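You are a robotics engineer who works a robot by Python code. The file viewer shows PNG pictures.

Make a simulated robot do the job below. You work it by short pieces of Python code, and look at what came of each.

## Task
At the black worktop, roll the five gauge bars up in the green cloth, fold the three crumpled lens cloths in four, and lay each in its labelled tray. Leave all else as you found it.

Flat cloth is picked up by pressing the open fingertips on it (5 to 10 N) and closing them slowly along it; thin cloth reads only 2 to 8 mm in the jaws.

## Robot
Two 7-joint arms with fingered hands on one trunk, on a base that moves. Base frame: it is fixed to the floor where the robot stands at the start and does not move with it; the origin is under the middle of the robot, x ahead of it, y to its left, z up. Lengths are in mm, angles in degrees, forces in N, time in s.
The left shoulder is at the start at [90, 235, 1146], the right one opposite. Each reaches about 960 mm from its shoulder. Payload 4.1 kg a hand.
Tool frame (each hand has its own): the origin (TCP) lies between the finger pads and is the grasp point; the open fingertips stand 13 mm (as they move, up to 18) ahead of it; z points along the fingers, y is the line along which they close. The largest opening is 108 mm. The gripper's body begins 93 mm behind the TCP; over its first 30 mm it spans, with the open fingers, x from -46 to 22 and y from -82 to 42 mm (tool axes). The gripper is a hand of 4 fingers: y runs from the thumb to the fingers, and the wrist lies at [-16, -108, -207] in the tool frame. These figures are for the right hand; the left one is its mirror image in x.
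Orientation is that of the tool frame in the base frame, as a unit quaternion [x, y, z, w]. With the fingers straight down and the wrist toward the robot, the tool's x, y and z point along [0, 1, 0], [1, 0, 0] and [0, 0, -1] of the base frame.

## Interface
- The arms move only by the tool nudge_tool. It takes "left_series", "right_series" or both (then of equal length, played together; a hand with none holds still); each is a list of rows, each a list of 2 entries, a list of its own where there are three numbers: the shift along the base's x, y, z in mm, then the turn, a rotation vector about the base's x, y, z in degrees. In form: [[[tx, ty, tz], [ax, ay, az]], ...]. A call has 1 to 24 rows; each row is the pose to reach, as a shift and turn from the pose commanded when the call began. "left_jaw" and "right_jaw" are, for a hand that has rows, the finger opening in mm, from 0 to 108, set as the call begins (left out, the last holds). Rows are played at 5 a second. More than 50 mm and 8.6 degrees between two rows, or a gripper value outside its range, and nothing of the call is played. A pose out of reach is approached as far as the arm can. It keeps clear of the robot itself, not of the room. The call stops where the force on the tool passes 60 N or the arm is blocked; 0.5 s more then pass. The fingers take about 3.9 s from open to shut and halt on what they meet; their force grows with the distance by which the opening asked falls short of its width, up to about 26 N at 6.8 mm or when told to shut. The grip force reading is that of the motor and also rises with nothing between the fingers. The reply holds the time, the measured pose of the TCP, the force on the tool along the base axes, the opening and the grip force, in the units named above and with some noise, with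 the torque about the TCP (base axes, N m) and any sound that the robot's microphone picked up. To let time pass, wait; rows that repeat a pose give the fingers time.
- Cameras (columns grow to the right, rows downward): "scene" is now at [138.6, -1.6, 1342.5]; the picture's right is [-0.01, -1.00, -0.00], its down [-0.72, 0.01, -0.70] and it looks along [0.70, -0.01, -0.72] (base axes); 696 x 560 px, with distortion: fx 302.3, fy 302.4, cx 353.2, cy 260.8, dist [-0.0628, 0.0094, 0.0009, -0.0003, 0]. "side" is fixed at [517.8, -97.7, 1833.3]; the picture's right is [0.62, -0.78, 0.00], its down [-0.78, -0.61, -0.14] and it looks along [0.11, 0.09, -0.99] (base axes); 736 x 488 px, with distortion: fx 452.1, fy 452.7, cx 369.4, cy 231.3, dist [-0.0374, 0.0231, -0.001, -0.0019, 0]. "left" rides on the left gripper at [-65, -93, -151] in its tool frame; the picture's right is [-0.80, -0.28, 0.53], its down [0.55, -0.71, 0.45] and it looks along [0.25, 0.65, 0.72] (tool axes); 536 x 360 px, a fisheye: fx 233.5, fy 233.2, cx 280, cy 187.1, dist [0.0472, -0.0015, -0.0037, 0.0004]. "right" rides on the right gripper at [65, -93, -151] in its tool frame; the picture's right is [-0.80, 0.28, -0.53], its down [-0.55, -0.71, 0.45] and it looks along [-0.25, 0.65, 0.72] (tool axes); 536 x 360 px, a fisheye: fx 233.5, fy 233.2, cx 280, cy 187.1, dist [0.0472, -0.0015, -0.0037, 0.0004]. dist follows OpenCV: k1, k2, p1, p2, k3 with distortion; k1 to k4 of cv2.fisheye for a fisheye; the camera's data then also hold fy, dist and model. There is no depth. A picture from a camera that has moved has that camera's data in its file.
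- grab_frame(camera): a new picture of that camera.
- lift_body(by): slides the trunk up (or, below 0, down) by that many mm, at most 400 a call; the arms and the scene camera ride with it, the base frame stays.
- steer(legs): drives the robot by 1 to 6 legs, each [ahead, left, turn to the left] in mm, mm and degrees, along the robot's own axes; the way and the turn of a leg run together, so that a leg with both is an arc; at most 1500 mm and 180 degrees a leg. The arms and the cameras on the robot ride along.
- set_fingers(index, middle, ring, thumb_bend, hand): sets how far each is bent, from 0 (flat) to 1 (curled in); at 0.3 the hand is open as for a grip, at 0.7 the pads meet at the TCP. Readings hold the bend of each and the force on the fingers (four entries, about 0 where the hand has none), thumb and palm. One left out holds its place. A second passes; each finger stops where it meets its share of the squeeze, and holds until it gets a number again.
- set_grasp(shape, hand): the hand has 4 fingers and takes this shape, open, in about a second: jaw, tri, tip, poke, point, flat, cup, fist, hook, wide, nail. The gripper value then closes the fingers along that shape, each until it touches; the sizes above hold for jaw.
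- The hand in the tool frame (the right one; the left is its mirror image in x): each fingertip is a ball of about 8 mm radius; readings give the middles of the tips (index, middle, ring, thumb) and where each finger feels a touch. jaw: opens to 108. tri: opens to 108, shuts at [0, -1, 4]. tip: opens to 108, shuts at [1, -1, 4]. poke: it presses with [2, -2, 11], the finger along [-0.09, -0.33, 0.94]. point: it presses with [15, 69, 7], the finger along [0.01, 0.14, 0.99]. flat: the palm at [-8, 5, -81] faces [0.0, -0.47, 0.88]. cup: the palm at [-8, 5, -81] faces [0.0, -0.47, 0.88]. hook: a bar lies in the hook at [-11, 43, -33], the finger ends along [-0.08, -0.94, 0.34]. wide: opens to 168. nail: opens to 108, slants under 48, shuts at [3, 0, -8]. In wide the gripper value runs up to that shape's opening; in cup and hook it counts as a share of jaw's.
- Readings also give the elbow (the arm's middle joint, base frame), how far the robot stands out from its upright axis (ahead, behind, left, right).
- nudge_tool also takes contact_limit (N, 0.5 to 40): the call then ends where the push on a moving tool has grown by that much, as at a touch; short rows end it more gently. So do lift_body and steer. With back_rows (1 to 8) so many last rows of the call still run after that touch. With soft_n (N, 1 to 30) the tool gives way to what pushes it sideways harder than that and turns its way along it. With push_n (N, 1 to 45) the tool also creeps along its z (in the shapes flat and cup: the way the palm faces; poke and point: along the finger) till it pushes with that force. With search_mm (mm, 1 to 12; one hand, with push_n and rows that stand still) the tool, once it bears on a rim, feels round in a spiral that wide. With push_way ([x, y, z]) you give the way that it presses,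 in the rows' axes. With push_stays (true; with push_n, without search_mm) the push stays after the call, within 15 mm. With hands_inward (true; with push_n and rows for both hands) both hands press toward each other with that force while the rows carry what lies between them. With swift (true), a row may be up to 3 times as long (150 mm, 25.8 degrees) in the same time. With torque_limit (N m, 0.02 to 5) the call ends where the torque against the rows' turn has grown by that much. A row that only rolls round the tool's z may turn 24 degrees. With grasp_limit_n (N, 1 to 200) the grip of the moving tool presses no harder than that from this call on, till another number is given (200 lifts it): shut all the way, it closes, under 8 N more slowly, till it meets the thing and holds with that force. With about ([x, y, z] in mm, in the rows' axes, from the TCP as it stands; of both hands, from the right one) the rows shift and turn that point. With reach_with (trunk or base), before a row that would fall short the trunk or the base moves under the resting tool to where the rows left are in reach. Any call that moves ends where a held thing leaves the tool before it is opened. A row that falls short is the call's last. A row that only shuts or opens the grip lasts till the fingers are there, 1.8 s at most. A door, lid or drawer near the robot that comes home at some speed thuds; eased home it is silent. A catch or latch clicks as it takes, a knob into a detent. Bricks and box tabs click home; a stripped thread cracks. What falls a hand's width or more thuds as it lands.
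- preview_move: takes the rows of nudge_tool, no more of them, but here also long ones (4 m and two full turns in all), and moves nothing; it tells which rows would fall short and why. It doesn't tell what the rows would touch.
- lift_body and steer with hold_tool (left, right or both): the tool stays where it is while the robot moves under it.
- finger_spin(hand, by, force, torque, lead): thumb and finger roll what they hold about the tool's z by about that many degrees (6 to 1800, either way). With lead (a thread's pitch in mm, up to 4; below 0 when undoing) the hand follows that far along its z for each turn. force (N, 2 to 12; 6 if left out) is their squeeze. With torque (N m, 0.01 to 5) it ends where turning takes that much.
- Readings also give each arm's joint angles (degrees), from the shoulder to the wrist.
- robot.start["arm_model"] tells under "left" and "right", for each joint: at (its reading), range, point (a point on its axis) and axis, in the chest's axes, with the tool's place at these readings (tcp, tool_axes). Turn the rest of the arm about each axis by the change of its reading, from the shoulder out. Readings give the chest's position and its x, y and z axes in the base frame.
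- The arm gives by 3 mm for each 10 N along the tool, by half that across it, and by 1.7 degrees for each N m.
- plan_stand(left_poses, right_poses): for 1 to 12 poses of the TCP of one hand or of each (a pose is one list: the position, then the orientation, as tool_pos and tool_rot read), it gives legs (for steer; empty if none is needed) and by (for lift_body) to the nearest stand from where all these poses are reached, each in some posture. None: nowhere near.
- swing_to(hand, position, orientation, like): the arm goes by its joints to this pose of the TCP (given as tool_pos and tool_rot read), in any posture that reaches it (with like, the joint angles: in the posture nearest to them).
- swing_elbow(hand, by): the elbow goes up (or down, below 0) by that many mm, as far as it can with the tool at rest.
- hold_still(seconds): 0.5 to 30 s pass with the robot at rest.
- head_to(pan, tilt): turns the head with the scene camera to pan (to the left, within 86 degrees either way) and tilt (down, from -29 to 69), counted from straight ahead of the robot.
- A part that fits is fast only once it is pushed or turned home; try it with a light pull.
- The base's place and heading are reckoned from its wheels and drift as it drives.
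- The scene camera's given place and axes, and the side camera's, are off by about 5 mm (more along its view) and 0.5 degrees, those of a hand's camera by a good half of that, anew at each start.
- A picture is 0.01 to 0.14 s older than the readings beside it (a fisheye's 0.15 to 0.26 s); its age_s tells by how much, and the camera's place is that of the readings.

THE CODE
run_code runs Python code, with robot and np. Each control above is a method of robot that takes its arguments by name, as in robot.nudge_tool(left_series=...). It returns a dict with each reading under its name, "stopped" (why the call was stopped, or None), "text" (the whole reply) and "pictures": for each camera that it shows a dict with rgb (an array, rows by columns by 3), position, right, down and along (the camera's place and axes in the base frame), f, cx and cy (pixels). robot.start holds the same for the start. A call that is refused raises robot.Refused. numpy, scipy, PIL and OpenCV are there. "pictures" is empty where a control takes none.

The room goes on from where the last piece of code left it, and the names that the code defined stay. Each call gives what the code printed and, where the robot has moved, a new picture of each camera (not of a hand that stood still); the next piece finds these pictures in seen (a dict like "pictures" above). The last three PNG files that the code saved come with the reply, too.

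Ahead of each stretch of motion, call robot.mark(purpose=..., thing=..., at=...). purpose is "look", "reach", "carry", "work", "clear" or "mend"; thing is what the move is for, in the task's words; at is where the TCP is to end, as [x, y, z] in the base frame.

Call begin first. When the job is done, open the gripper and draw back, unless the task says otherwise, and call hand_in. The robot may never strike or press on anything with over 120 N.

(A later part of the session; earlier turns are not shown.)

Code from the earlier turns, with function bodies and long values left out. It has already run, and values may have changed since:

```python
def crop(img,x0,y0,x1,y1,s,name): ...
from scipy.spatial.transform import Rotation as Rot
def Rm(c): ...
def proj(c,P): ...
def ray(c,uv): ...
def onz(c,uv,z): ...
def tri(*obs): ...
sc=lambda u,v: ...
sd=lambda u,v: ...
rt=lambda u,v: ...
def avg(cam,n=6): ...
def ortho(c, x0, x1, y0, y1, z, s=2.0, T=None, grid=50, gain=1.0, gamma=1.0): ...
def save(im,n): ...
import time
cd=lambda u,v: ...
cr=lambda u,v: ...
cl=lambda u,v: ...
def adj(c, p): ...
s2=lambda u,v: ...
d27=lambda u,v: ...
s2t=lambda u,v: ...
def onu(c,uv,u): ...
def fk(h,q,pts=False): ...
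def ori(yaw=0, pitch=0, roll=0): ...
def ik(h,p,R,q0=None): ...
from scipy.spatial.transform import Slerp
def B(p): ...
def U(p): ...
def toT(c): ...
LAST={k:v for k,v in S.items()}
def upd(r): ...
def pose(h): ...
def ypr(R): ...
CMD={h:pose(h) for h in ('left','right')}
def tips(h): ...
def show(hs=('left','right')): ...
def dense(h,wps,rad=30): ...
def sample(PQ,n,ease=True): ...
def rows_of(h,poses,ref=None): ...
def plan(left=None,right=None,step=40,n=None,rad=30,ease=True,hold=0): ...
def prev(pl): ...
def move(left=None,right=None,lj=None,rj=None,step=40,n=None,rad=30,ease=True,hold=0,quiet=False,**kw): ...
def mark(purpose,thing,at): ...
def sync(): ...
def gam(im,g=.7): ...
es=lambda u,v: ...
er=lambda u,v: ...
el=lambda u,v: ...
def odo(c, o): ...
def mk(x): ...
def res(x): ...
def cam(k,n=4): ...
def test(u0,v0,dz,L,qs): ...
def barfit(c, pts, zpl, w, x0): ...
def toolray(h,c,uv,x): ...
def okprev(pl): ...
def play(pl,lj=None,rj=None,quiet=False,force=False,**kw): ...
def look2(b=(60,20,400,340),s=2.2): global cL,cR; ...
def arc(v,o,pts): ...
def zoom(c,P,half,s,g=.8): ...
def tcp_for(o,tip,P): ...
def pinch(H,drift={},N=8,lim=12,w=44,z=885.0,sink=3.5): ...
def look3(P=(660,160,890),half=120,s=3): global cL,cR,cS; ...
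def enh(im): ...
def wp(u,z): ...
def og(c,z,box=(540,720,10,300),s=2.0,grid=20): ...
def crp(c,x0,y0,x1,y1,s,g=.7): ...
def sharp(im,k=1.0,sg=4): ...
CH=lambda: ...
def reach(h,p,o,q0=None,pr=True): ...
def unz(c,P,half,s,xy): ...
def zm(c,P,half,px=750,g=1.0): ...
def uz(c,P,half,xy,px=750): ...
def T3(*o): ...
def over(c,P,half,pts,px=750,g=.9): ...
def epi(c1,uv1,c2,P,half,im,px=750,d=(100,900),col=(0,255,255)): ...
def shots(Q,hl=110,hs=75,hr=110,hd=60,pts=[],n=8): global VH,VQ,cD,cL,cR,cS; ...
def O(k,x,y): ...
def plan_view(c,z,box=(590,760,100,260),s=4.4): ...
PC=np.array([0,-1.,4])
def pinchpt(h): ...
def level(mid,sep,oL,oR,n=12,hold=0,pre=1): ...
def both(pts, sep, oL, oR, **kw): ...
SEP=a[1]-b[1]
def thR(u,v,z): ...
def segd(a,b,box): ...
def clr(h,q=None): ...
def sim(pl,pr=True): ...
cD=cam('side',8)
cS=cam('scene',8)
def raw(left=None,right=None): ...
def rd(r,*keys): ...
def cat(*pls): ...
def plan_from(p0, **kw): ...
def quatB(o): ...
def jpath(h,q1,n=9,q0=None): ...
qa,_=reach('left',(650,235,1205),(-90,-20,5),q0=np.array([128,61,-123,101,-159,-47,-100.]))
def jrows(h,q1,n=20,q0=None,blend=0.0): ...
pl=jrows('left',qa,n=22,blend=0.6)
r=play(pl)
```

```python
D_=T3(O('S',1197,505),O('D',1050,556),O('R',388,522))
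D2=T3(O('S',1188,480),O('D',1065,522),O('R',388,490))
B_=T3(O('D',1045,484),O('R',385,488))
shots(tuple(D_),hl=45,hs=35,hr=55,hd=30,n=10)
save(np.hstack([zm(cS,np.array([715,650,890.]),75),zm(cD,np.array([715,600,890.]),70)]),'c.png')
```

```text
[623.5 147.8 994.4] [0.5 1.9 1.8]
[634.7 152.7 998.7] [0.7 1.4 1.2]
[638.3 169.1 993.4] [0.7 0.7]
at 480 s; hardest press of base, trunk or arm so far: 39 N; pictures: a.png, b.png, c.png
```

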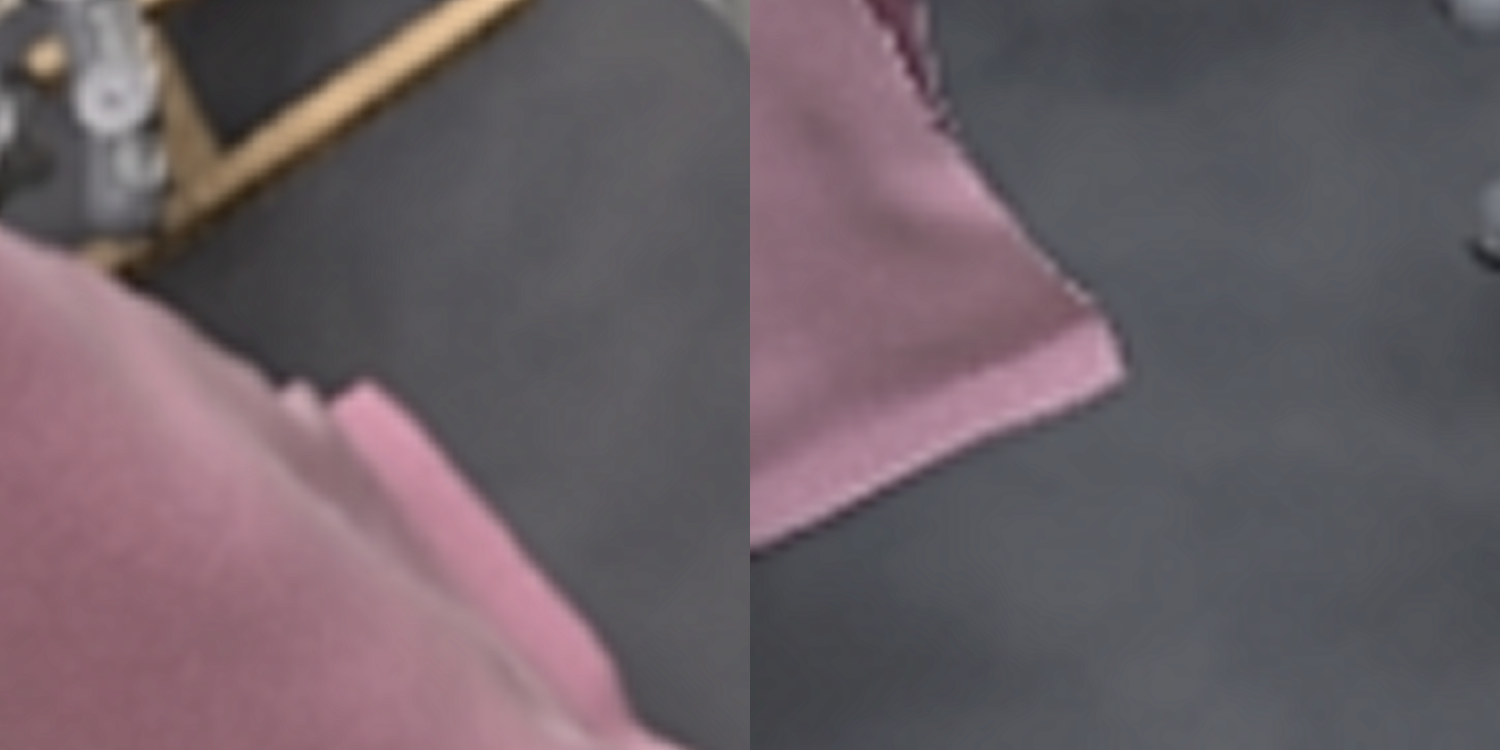

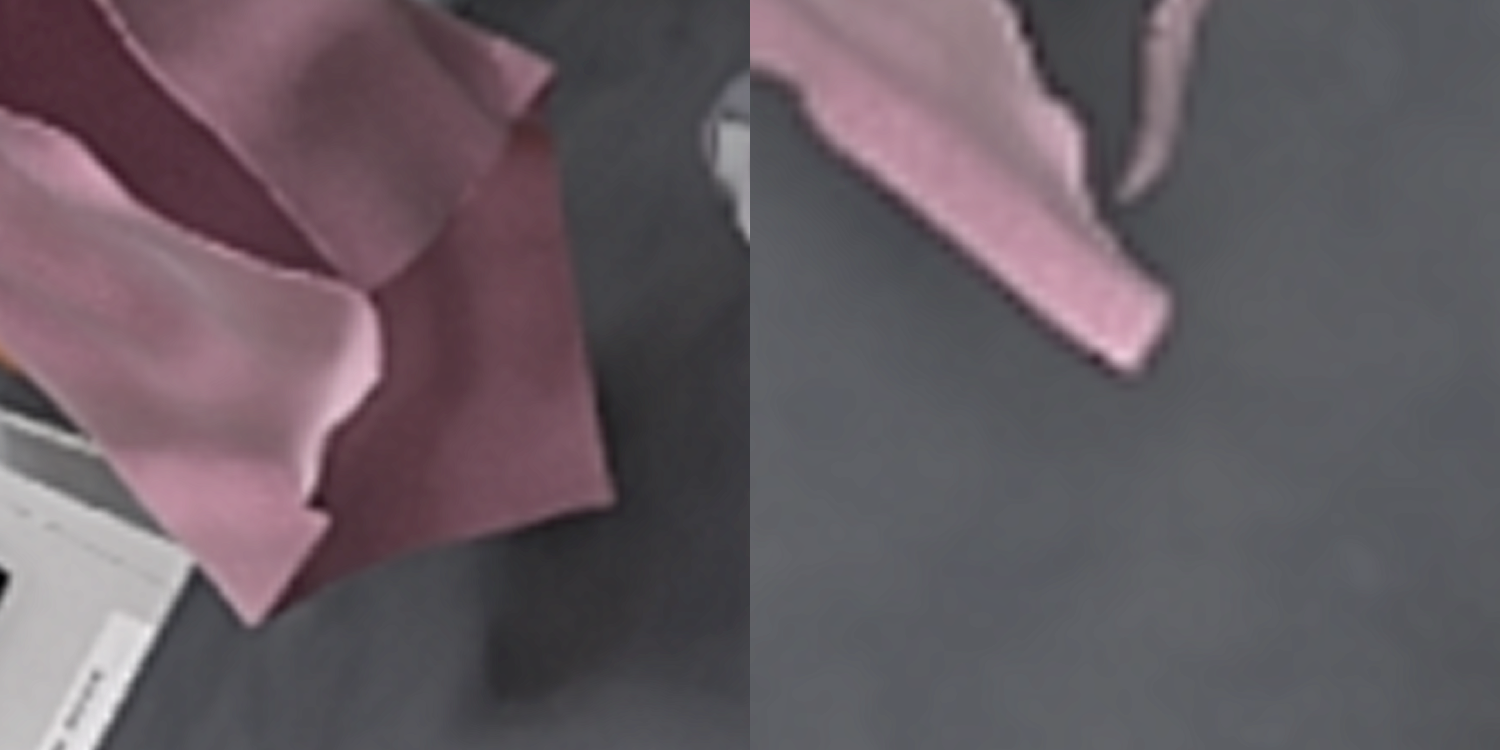

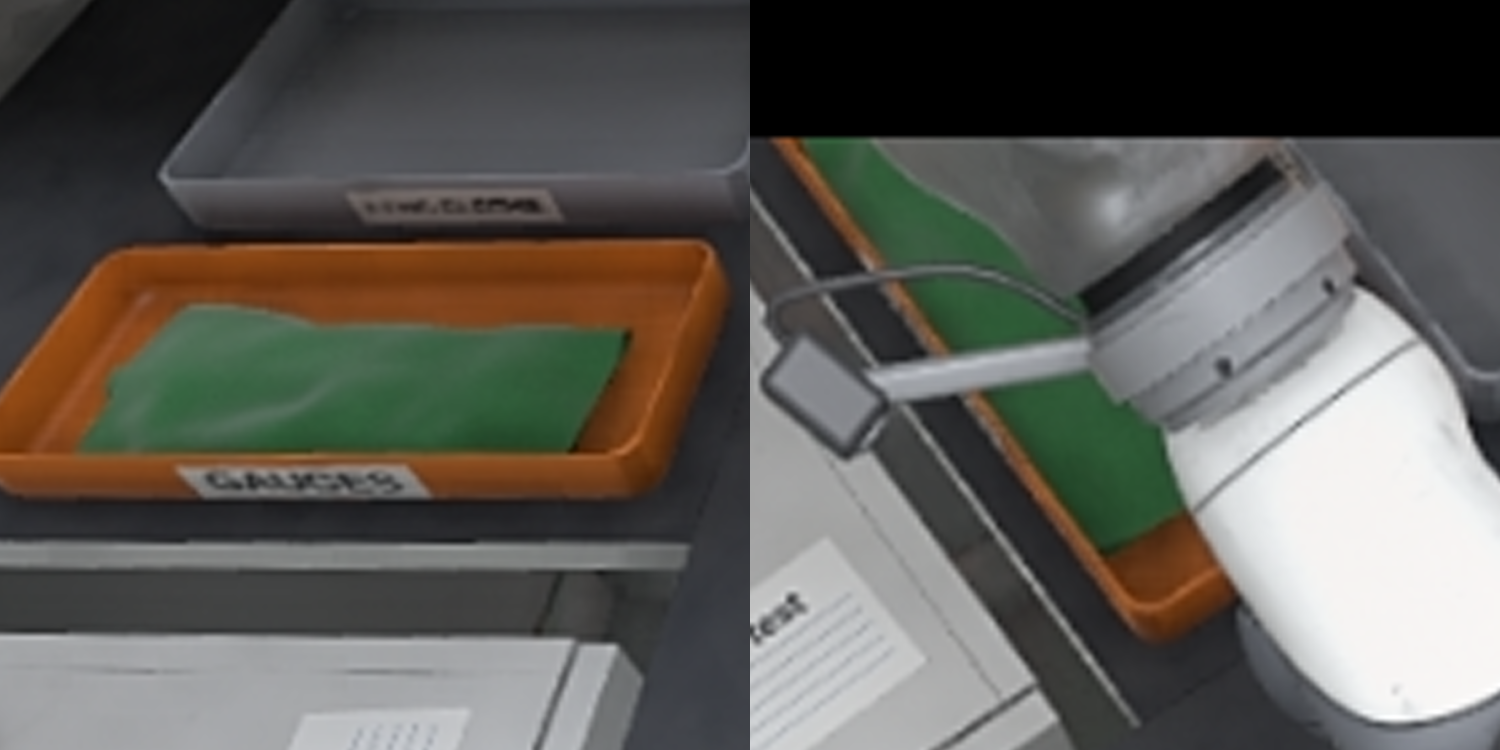

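```python
D_=T3(O('L',372,380),O('S',1127,375),O('D',1135,376),O('R',381,378))
D2=T3(O('L',335,403),O('S',1100,312),O('D',1172,300),O('R',372,300))
oR=(5,-3,80)
P_=np.array([632.5,160,999.])
tg=P_-ori(*oR)@PC
pre=tg-ori(*oR)[:,2]*32
pl=plan(right=[(pre,oR)],n=7)
sim(pl)
mark('reach','pink lens cloth',tg)
r=play(pl,rj=30)
print(tips('right'))
shots(tuple(P_),hl=45,hs=35,hr=55,hd=30,n=8)
```

```text
[624.3 147.4 993.4] [0.4 0.  0.6 0.8]
[633.7 151.9 998.9] [1.6 0.3 1.7 0.5]
right min shelf clearance of arm axis 295 ik err 0 end q [  39   63  -63  113 -117   -8  -98] elbow [ 405. -377. 1112.] lowest elbow 1112
right joints allow a turn about the tool's z of: [360.0, -140.0]|hardest press of base, trunk or arm so far: 39 N
right p [ 636.6  125.6 1005.1] ypr [ 4.7 -3.  80.1] F [ 0.8  1.4 -1.5] w 28.8 g 0.0 ff [0.1, 0.0, 0.0, 0.1, 0.0, 0.0] q [  37   63  -61  114 -116   -6 -100] elb [ 400. -378. 1105.]
[[ 658.9  132.4 1004.9]
 [ 637.1   73.6 1004.9]
 [ 634.7   61.6  988.6]
 [ 612.4  126.3 1002.3]]
at 482 s; hardest press of base, trunk or arm so far: 39 N; pictures: scene, right, side, a.png, b.png
```

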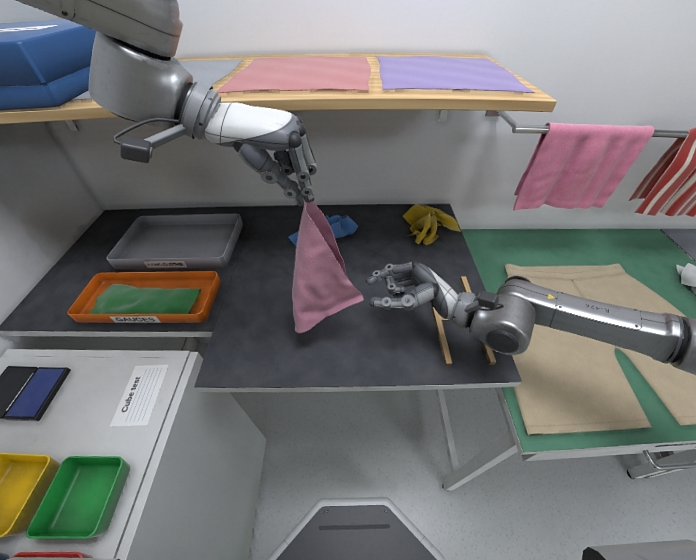

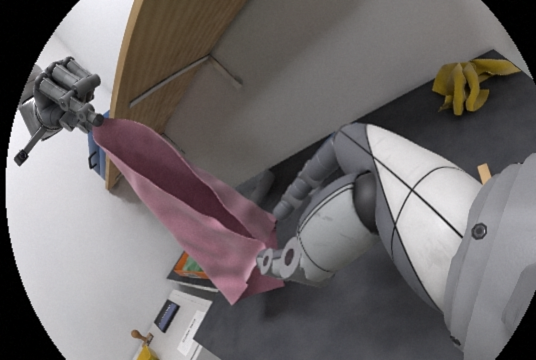

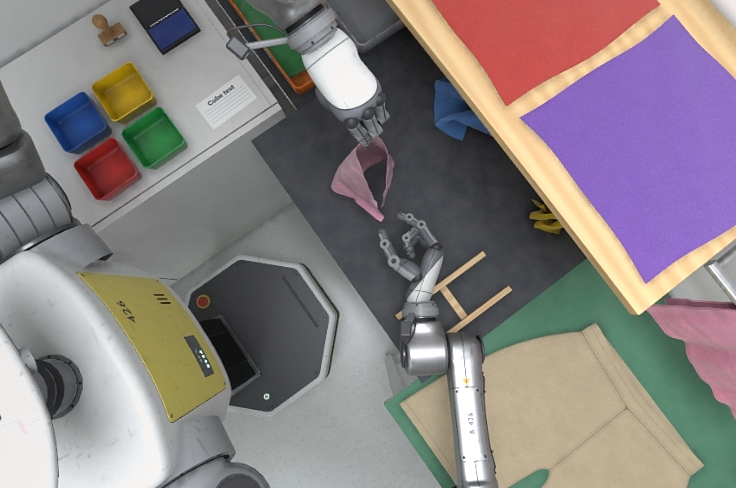

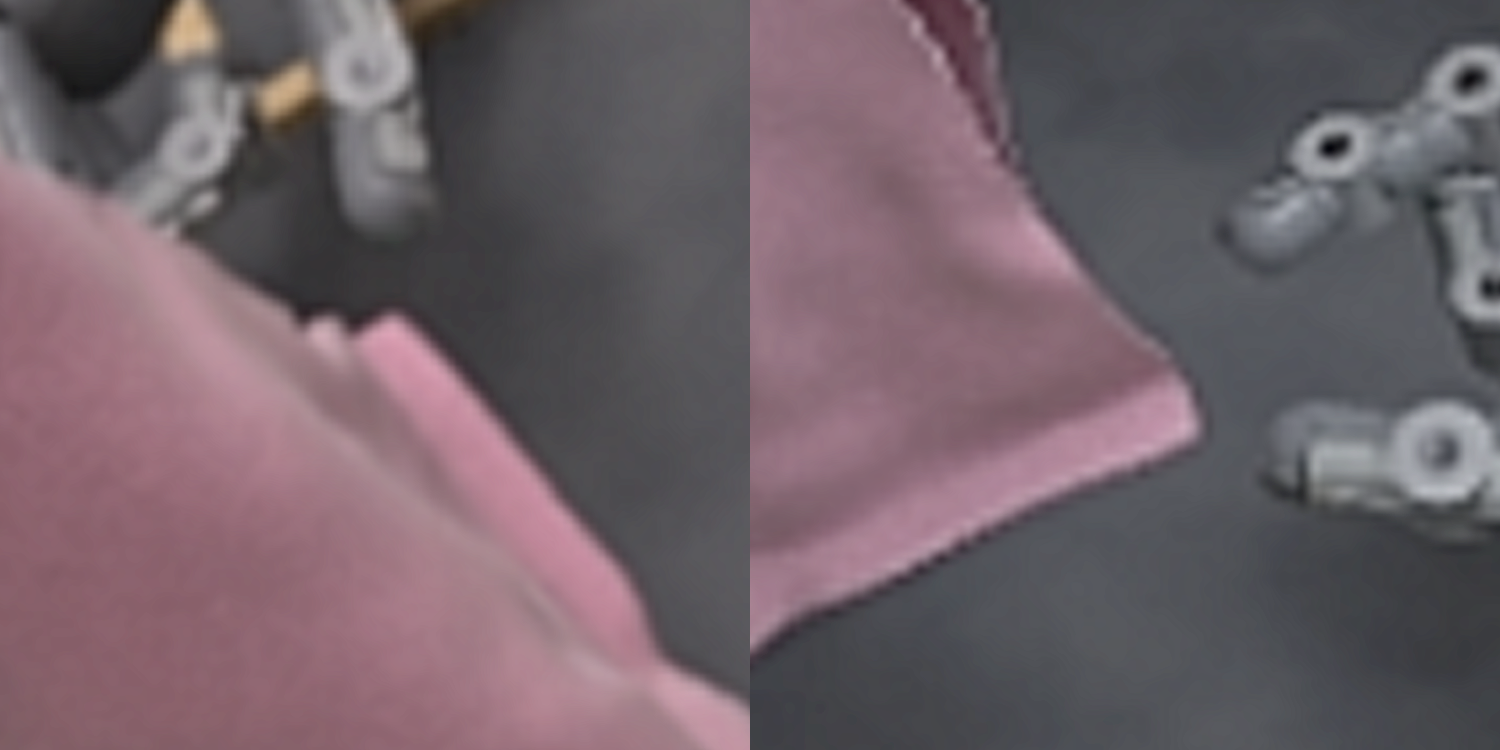

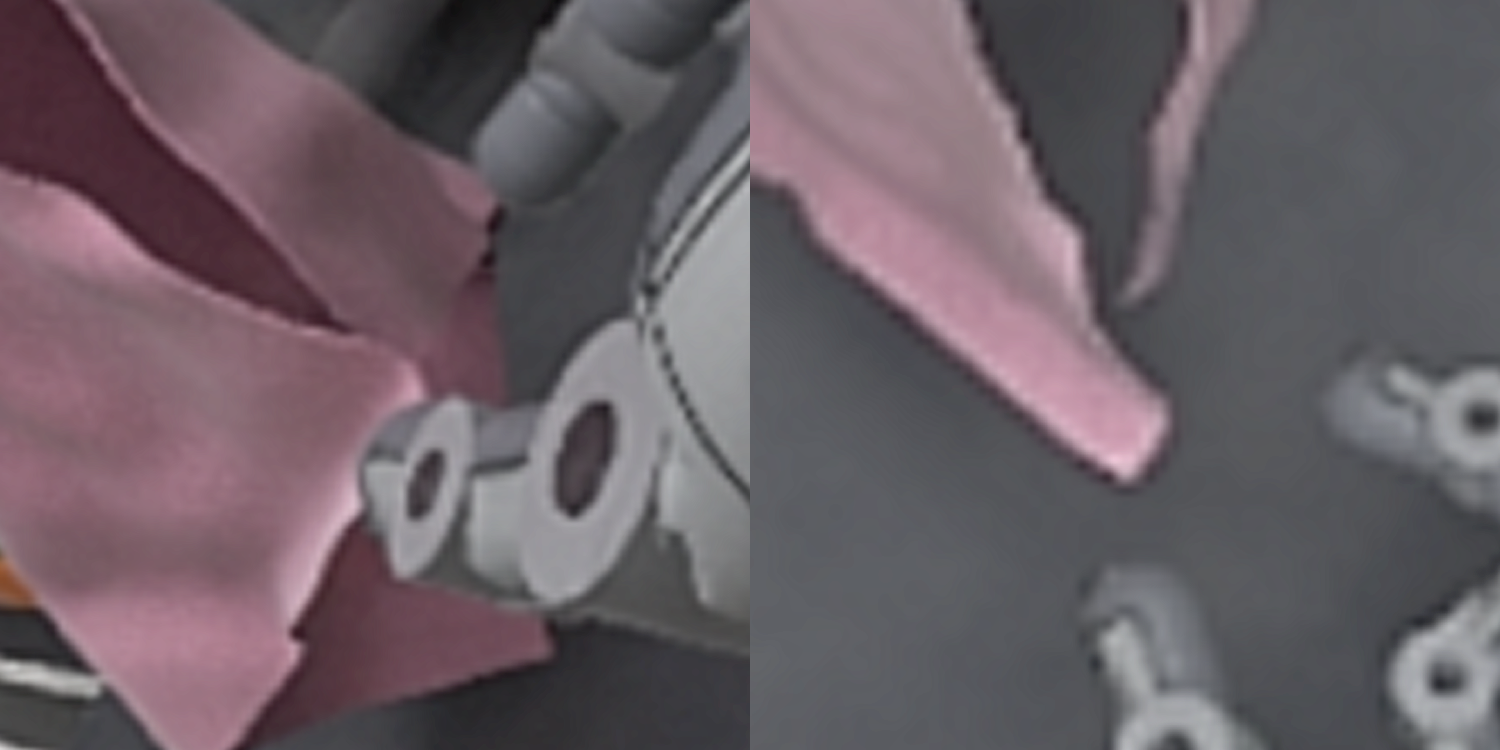

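```python
t_=T3(O('L',380,190),O('S',1315,445),O('D',1145,612)); i_=T3(O('S',1275,222),O('R',535,145),O('D',1375,400))
off_=(i_+t_)/2-(tips('right')[0]+tips('right')[3])/2; print('offset',off_)
P_=np.array([631,160,1000.])-np.clip(off_,-4,4)
tg=P_-ori(*oR)@PC; print(tg)
r=move(right=[(tg,oR)],n=4,quiet=True)
r=play(raw(right=[(tg,oR)]*6),rj=0,grasp_limit_n=12)
print(tips('right'))
shots(tuple(P_),hl=45,hs=35,hr=55,hd=30,n=4)
```

```text
[ 613.6  128.2 1004.8] [1.4 1.1 0.6]
[ 659.4  133.4 1007.5] [0.9 0.4 0.9]
offset [0.9 1.4 2.6]
[631.4 154.7 998.2]
right joints allow a turn about the tool's z of: [360.0, -130.0]|hardest press of base, trunk or arm so far: 39 N
right p [631.6 155.5 998.6] ypr [ 4.7 -3.  80.1] F [ 1.  -0.2 -0.3] w 0.0 g 12.4 ff [0.0, 0.0, 0.1, 0.0, 0.1, 0.1] q [  30   55  -53  114 -116    1 -106] elb [ 389. -355. 1052.]
[[ 635.3  159.9 1000.1]
 [ 634.5   92.3 1000.5]
 [ 634.7   80.   984.8]
 [ 621.   159.9  999. ]]
at 487 s; hardest press of base, trunk or arm so far: 39 N; pictures: scene, right, side, a.png, b.png
```

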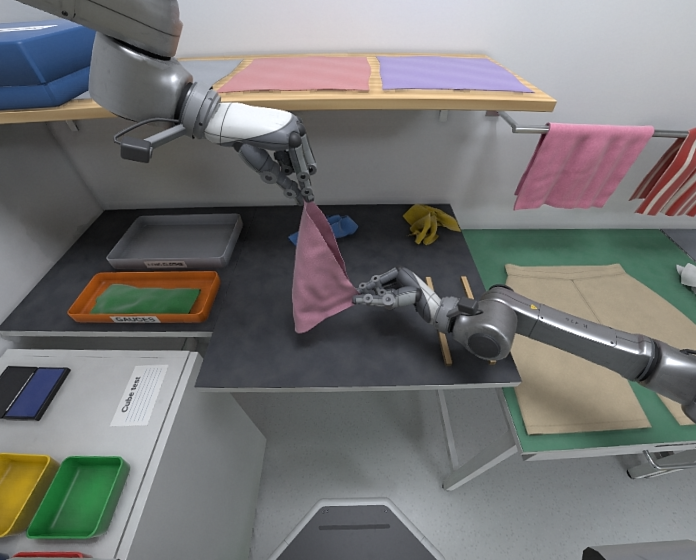

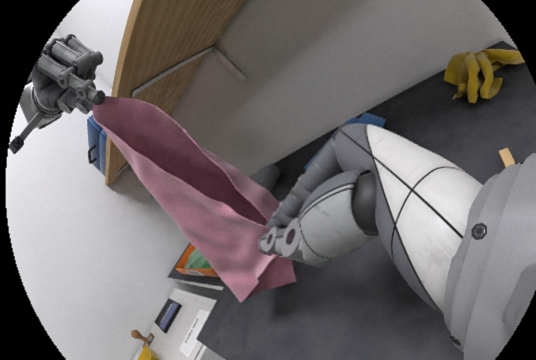

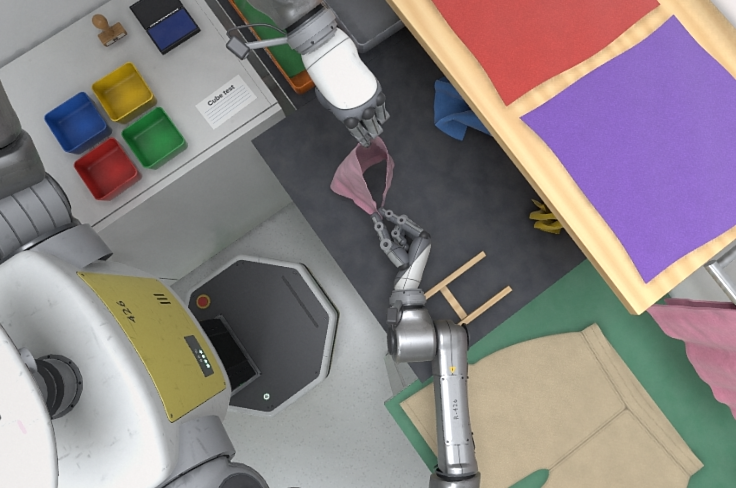

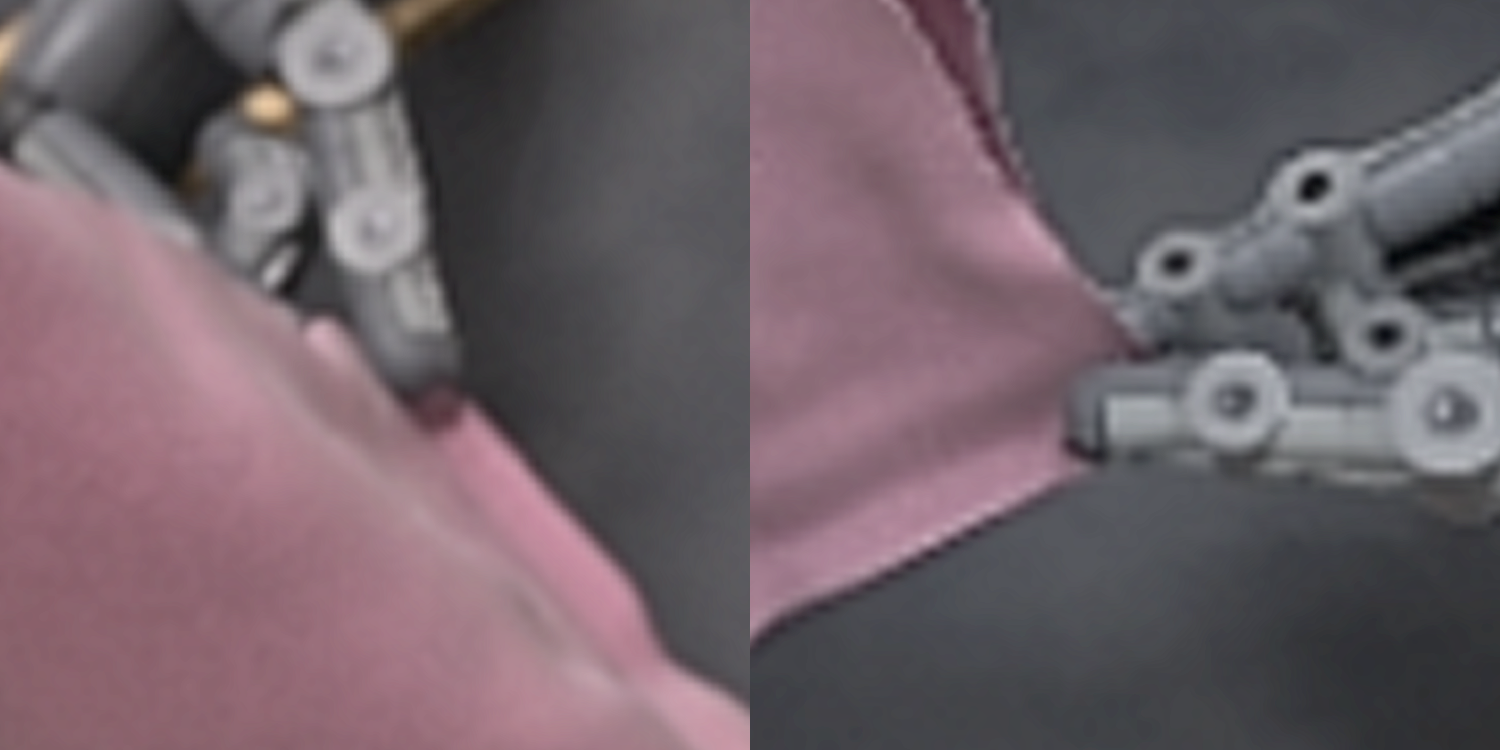

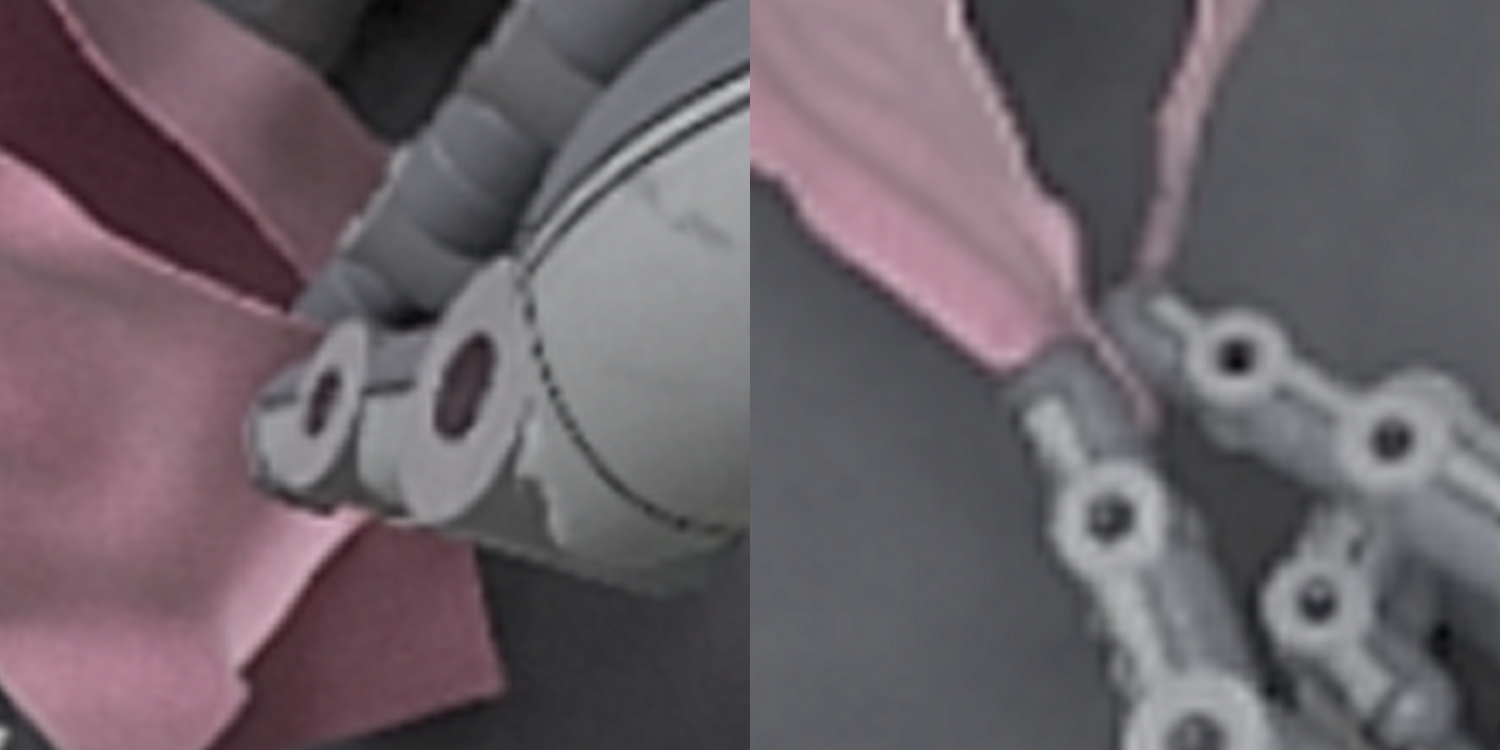

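```python
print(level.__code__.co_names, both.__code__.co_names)
mark('work','pink lens cloth',(461,156,999))
r=robot.steer(legs=[[-170,0,0]]); upd(r); sync()
print(r['stopped'], r['text'].split('\n')[-2:]); rd(r,'robot x','chest pos'); show(); print(CH())
s=cam('scene',4); d=cam('side',4)
im=ortho(s,440,860,-50,550,872,s=1.6,grid=50); im2=ortho(d,440,860,-50,550,872,s=1.6,grid=50)
save(np.hstack([im,im2]),'a.png')
```

```text
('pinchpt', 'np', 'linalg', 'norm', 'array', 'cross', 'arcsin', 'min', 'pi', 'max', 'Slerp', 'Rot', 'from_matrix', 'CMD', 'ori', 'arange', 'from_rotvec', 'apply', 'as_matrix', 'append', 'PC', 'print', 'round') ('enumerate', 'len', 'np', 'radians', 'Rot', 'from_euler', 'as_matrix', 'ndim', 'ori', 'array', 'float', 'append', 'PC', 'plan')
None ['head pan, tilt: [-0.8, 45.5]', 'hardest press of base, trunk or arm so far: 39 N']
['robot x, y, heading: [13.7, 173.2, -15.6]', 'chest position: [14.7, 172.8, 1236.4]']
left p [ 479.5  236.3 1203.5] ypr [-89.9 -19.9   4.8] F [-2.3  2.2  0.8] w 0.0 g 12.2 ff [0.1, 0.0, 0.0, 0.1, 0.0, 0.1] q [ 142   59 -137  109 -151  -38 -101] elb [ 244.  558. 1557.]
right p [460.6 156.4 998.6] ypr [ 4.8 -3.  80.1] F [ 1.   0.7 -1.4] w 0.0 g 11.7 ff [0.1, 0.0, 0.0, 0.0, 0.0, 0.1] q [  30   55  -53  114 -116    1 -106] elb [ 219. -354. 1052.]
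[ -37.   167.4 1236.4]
at 489 s; hardest press of base, trunk or arm so far: 39 N; pictures: scene, right, left, side, a.png
```

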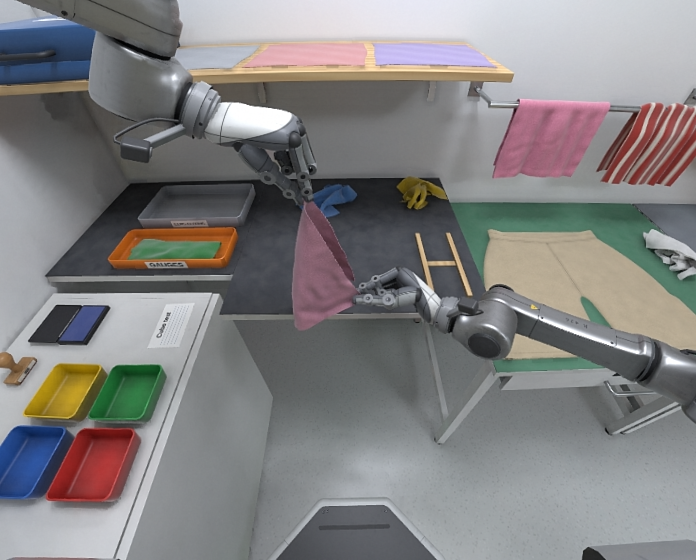

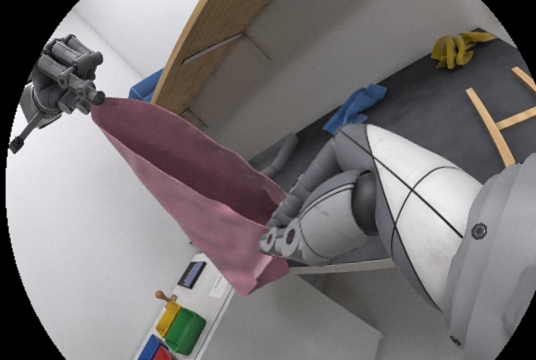

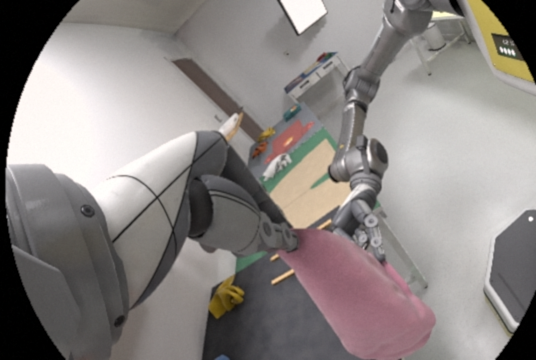

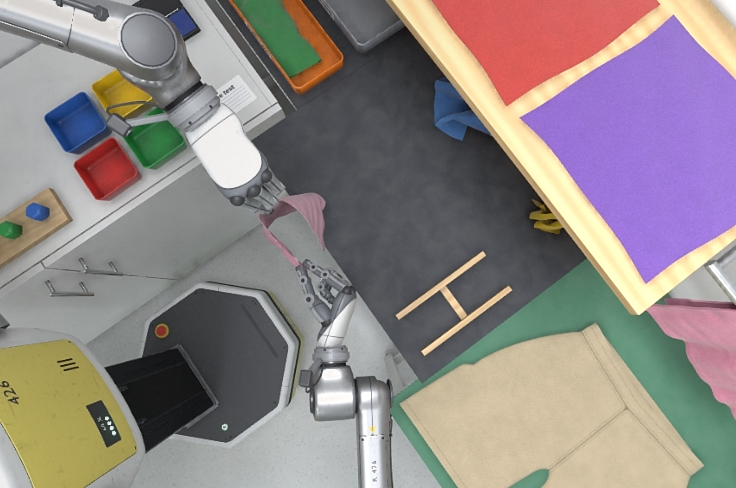

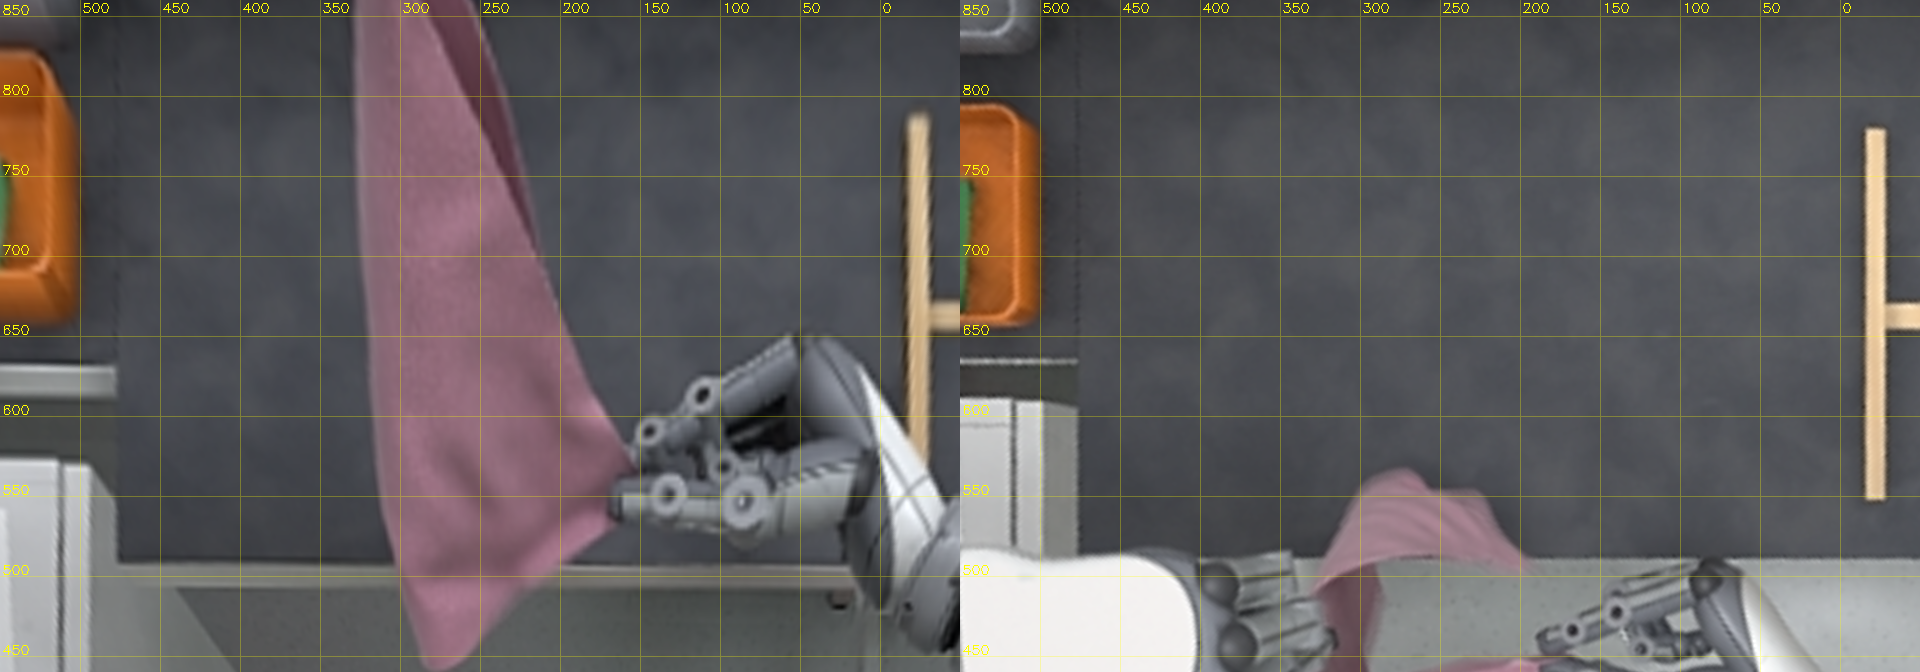

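```python
print('SEP',SEP)
from scipy.interpolate import PchipInterpolator
def duo(keys,n,ts=None,ease=True,hold=0):
    # keys: (mid, dir (right->left), sep, oL, oR); starts from the commanded state
    PL=CMD['left'][0]+CMD['left'][1]@PC; PR_=CMD['right'][0]+CMD['right'][1]@PC
    K=[((PL+PR_)/2,(PL-PR_),np.linalg.norm(PL-PR_),CMD['left'][1],CMD['right'][1])]
    for m,dv,sp,a,b in keys:
        if np.ndim(dv)==0: dv=(-np.sin(np.radians(dv)),np.cos(np.radians(dv)),0)
        K.append((np.array(m,float),np.array(dv,float),sp,a if np.ndim(a)==2 else ori(*a),b if np.ndim(b)==2 else ori(*b)))
    ts=np.linspace(0,1,len(K)) if ts is None else np.array([0]+list(ts),float)/ts[-1]
    M=PchipInterpolator(ts,np.array([k_[0] for k_ in K])); Dv=PchipInterpolator(ts,np.array([k_[1]/np.linalg.norm(k_[1]) for k_ in K]))
    Sp=PchipInterpolator(ts,np.array([k_[2] for k_ in K]))
    SL=Slerp(ts,Rot.from_matrix([k_[3] for k_ in K])); SR=Slerp(ts,Rot.from_matrix([k_[4] for k_ in K]))
    out={'left':[],'right':[]}
    for i in range(1,n+1):
        f_=i/n
        if ease: f_=0.65*f_+0.35*f_*f_*(3-2*f_)
        f_=min(f_,1.0)
        dv=Dv(f_); dv/=np.linalg.norm(dv); m=M(f_); sp=Sp(f_)
        a=SL(f_).as_matrix(); b=SR(f_).as_matrix()
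        out['left'].append((m+dv*sp/2-a@PC,a)); out['right'].append((m-dv*sp/2-b@PC,b))
    for h in out: out[h]+= [out[h][-1]]*hold
    return out
def steps(pl):
    for h in pl:
        P=[CMD[h]]+pl[h]
        print(h,'max step',round(max(np.linalg.norm(P[i+1][0]-P[i][0]) for i in range(len(P)-1))),'deg',round(max(np.degrees(Rot.from_matrix(P[i+1][1]@P[i][1].T).magnitude()) for i in range(len(P)-1)),1))
oLz=(28,-8,-22); oRz=(72,-30,10)
pl=duo([((540,190,1130),10,206,(-15,-10,-22),(20,-12,25)),((595,190,1128),90,208,oLz,oRz)],24,ts=[0.58,1])
steps(pl); sim(pl); print(okprev(pl))
```

```text
SEP 199.00000000000006
left max step 17 deg 6.1
right max step 23 deg 5.9
left min shelf clearance of arm axis 288 ik err 0 end q [ 131   41 -111  123 -112   67  -30] elbow [ 323.  451. 1531.] lowest elbow 1507
right min shelf clearance of arm axis 178 ik err 102 end q [  92   51  -92   88  -90    4 -169] elbow [ 386. -239. 1325.] lowest elbow 1079
True
at 493 s; hardest press of base, trunk or arm so far: 39 N; pictures: scene, side
```

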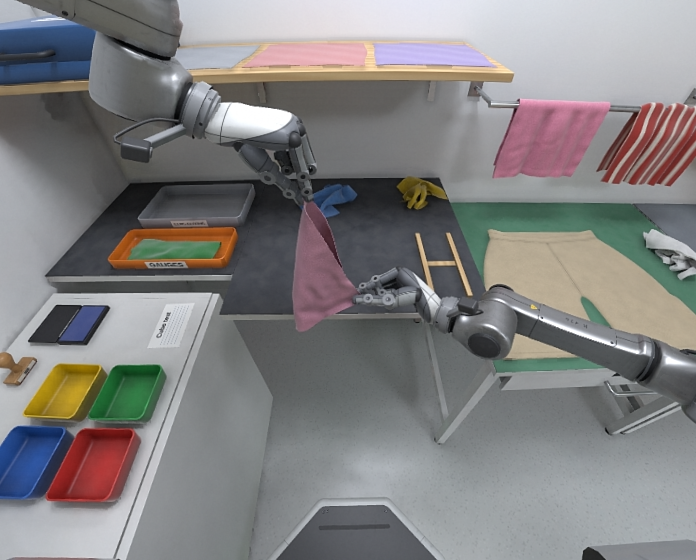

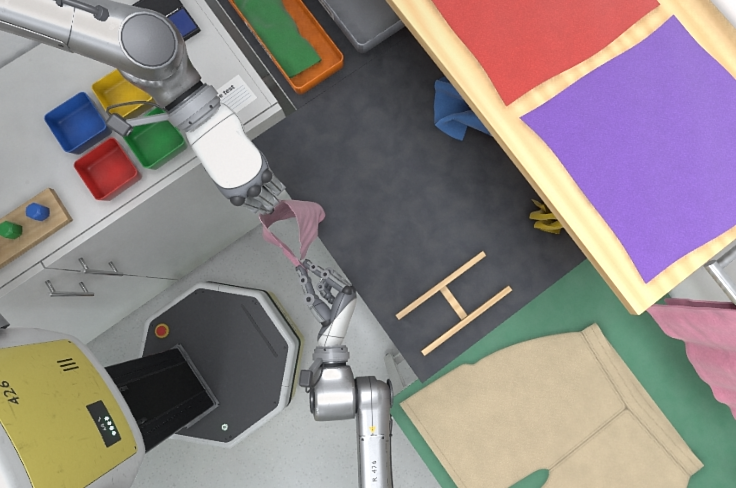

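```python
def duo_from(p0,keys,n,**kw):
    keep=dict(CMD)
    for h in p0: CMD[h]=p0[h][-1]
    try: return duo(keys,n,**kw)
    finally: CMD.update(keep)
def zlay_keys(um,v0,sp,oL,oR1,oR2):
    return [((um,v0,1098),90,sp,oL,oR1),((um,v0+70,1035),90,sp,oL,oR1),((um,v0+150,962),90,sp,oL,oR1)],[((um,v0+115,966),90,sp,oL,oR1),((um,v0+68,950),90,sp,oL,oR1),((um,v0+33,916),90,sp,oL,oR2),((um,v0,888),90,sp,oL,oR2)]
def simq(pl,h,q0=None,every=4):
    q=np.array(LAST[h+'_joint angles'],float) if q0 is None else q0
    for i,(p_,R_) in enumerate(pl[h]):
        q,e=reach(h,p_,R_,q0=q,pr=False)
        if i%every==0 or i==len(pl[h])-1: print(i,np.round(p_),np.round(q),'err',round(e),'clr',round(clr(h,q)[0]))
for mid_oR in [(20,-12,25),(30,-30,45),(35,-35,55)]:
    pl=duo([((540,190,1130),10,206,(-15,-10,-22),mid_oR),((595,190,1128),90,208,oLz,oRz)],24,ts=[0.58,1])
    k1,k2=zlay_keys(595,190,212,oLz,oRz,(72,-15,10))
    p1=duo_from(pl,k1,14); p2=duo_from(p1,k2,14)
    full=cat(pl,p1,p2); print(mid_oR, okprev(full))
    simq(full,'right',every=6)
```

```text
(20, -12, 25) True
0 [ 464.  145. 1006.] [  34.   58.  -55.  114. -115.    1. -105.] err 0 clr 412
6 [ 498.   92. 1084.] [  70.   76.  -80.  117. -102.    4. -110.] err 0 clr 337
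12 [ 552.   86. 1133.] [  89.   72.  -83.  111.  -95.   27. -126.] err 0 clr 263
18 [ 643.  114. 1133.] [  68.   56.  -54.   93.  -90.   37. -169.] err 47 clr 196
24 [ 700.  189. 1129.] [  92.   51.  -92.   88.  -90.    4. -169.] err 102 clr 181
30 [ 701.  214. 1074.] [ 107.   27. -132.   52. -135.  -52.  -95.] err 0 clr 119
36 [701. 326. 978.] [  97.   10. -129.   35. -135.  -47.  -93.] err 0 clr 189
42 [701. 288. 967.] [  96.   14. -129.   39. -135.  -48.  -97.] err 0 clr 194
48 [702. 213. 912.] [  96.   13. -139.   37. -143.  -51.  -87.] err 0 clr 194
51 [702. 190. 892.] [  94.   14. -139.   36. -143.  -52.  -89.] err 0 clr 207
(30, -30, 45) True
0 [ 464.  145. 1006.] [  36.   59.  -58.  113. -117.   -3. -103.] err 0 clr 412
6 [ 498.   92. 1083.] [  67.   74.  -80.  114. -130.  -13.  -85.] err 0 clr 337
12 [ 553.   85. 1132.] [  90.   73.  -95.  107. -147.  -17.  -76.] err 0 clr 264
18 [ 644.  113. 1133.] [ 101.   57. -105.   82. -161.  -35.  -76.] err 0 clr 158
24 [ 700.  189. 1129.] [ 106.   38. -112.   60. -161.  -46.  -81.] err 0 clr 88
30 [ 701.  214. 1074.] [ 101.   33. -110.   57. -161.  -43.  -84.] err 0 clr 119
36 [701. 326. 978.] [  93.   15. -108.   40. -161.  -41.  -86.] err 0 clr 191
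42 [701. 288. 967.] [  92.   19. -109.   43. -160.  -42.  -89.] err 0 clr 197
48 [702. 213. 912.] [  94.   17. -124.   40. -161.  -46.  -82.] err 0 clr 196
51 [702. 190. 892.] [  91.   18. -124.   39. -161.  -47.  -84.] err 0 clr 209
(35, -35, 55) True
0 [ 464.  145. 1006.] [  37.   59.  -60.  113. -118.   -4. -101.] err 0 clr 412
6 [ 499.   92. 1083.] [  65.   73.  -80.  110. -135.  -21.  -79.] err 0 clr 337
12 [ 553.   85. 1132.] [  80.   69.  -87.   98. -153.  -34.  -72.] err 0 clr 261
18 [ 644.  113. 1133.] [  97.   55. -102.   77. -161.  -43.  -76.] err 0 clr 149
24 [ 700.  189. 1129.] [ 106.   38. -112.   60. -161.  -46.  -81.] err 0 clr 88
30 [ 701.  214. 1074.] [ 101.   33. -110.   57. -161.  -43.  -84.] err 0 clr 119
36 [701. 326. 978.] [  93.   15. -108.   40. -161.  -41.  -86.] err 0 clr 191
42 [701. 288. 967.] [  92.   19. -109.   43. -160.  -42.  -89.] err 0 clr 197
48 [702. 213. 912.] [  94.   17. -124.   40. -161.  -46.  -82.] err 0 clr 196
51 [702. 190. 892.] [  91.   18. -124.   39. -161.  -47.  -84.] err 0 clr 209
at 494 s; hardest press of base, trunk or arm so far: 39 N; pictures: scene, side
```

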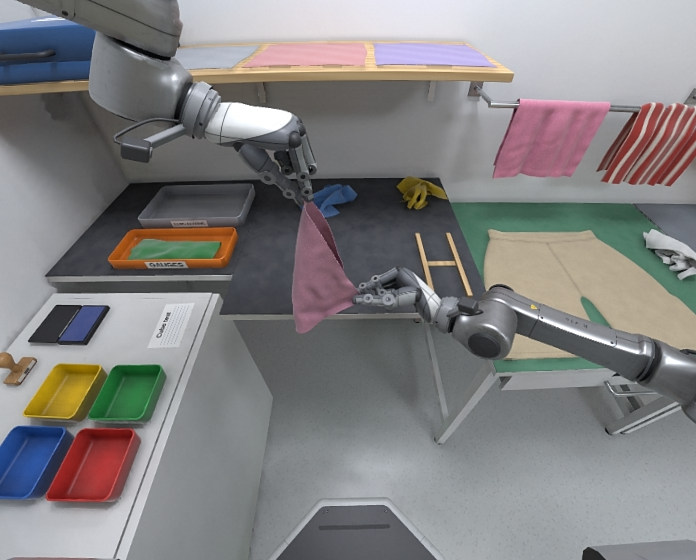

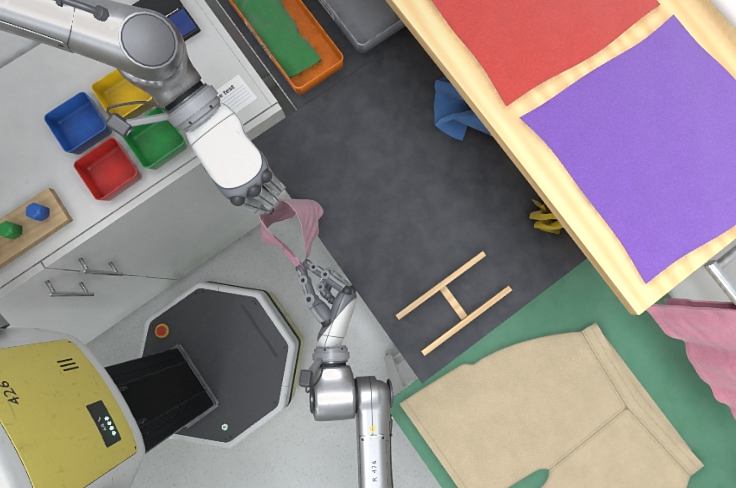

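```python
oRz=(68,-42,12)
pl=duo([((540,190,1130),10,206,(-15,-10,-22),(30,-33,45)),((592,190,1128),90,209,oLz,oRz)],24,ts=[0.58,1])
steps(pl); simq(pl,'right',every=6)
mark('work','pink lens cloth',pl['right'][-1][0])
r=play(pl)
time.sleep(3)
shots((592,190,1020),hl=170,hs=110,hr=170,hd=110,n=6)
```

```text
left max step 18 deg 6.1
right max step 23 deg 3.9
0 [ 464.  145. 1006.] [  36.   59.  -58.  113. -117.   -3. -103.] err 0 clr 412
6 [ 499.   92. 1083.] [  64.   74.  -78.  114. -129.  -13.  -87.] err 0 clr 337
12 [ 553.   85. 1132.] [  86.   74.  -90.  107. -146.  -17.  -80.] err 0 clr 265
18 [ 642.  113. 1133.] [  91.   60.  -93.   85. -161.  -32.  -81.] err 0 clr 178
23 [ 697.  188. 1132.] [  95.   44.  -97.   66. -161.  -40.  -88.] err 0 clr 122
left joints allow a turn about the tool's z of: [210.0, -340.0]|right joints allow a turn about the tool's z of: [80.0, -50.0]|hardest press of base, trunk or arm so far: 39 N
left p [ 487.2  191.7 1132.1] ypr [ 28.1  -8.1 -22.1] F [0.6 4.8 0.3] w 0.0 g 12.5 ff [0.0, 0.1, 0.0, 0.0, 0.0, 0.0] q [ 129   42 -107  125 -113   71  -31] elb [ 328.  462. 1521.]
right p [ 697.1  187.9 1131.6] ypr [ 67.6 -42.2  12.2] F [ 0.1  1.5 -0.3] w 0.0 g 11.8 ff [0.1, 0.0, 0.1, 0.0, 0.1, 0.1] q [ 102   43 -112   65 -142  -44  -99] elb [ 406. -173. 1365.]
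at 501 s; hardest press of base, trunk or arm so far: 39 N; pictures: scene, right, left, side, a.png, b.png
```

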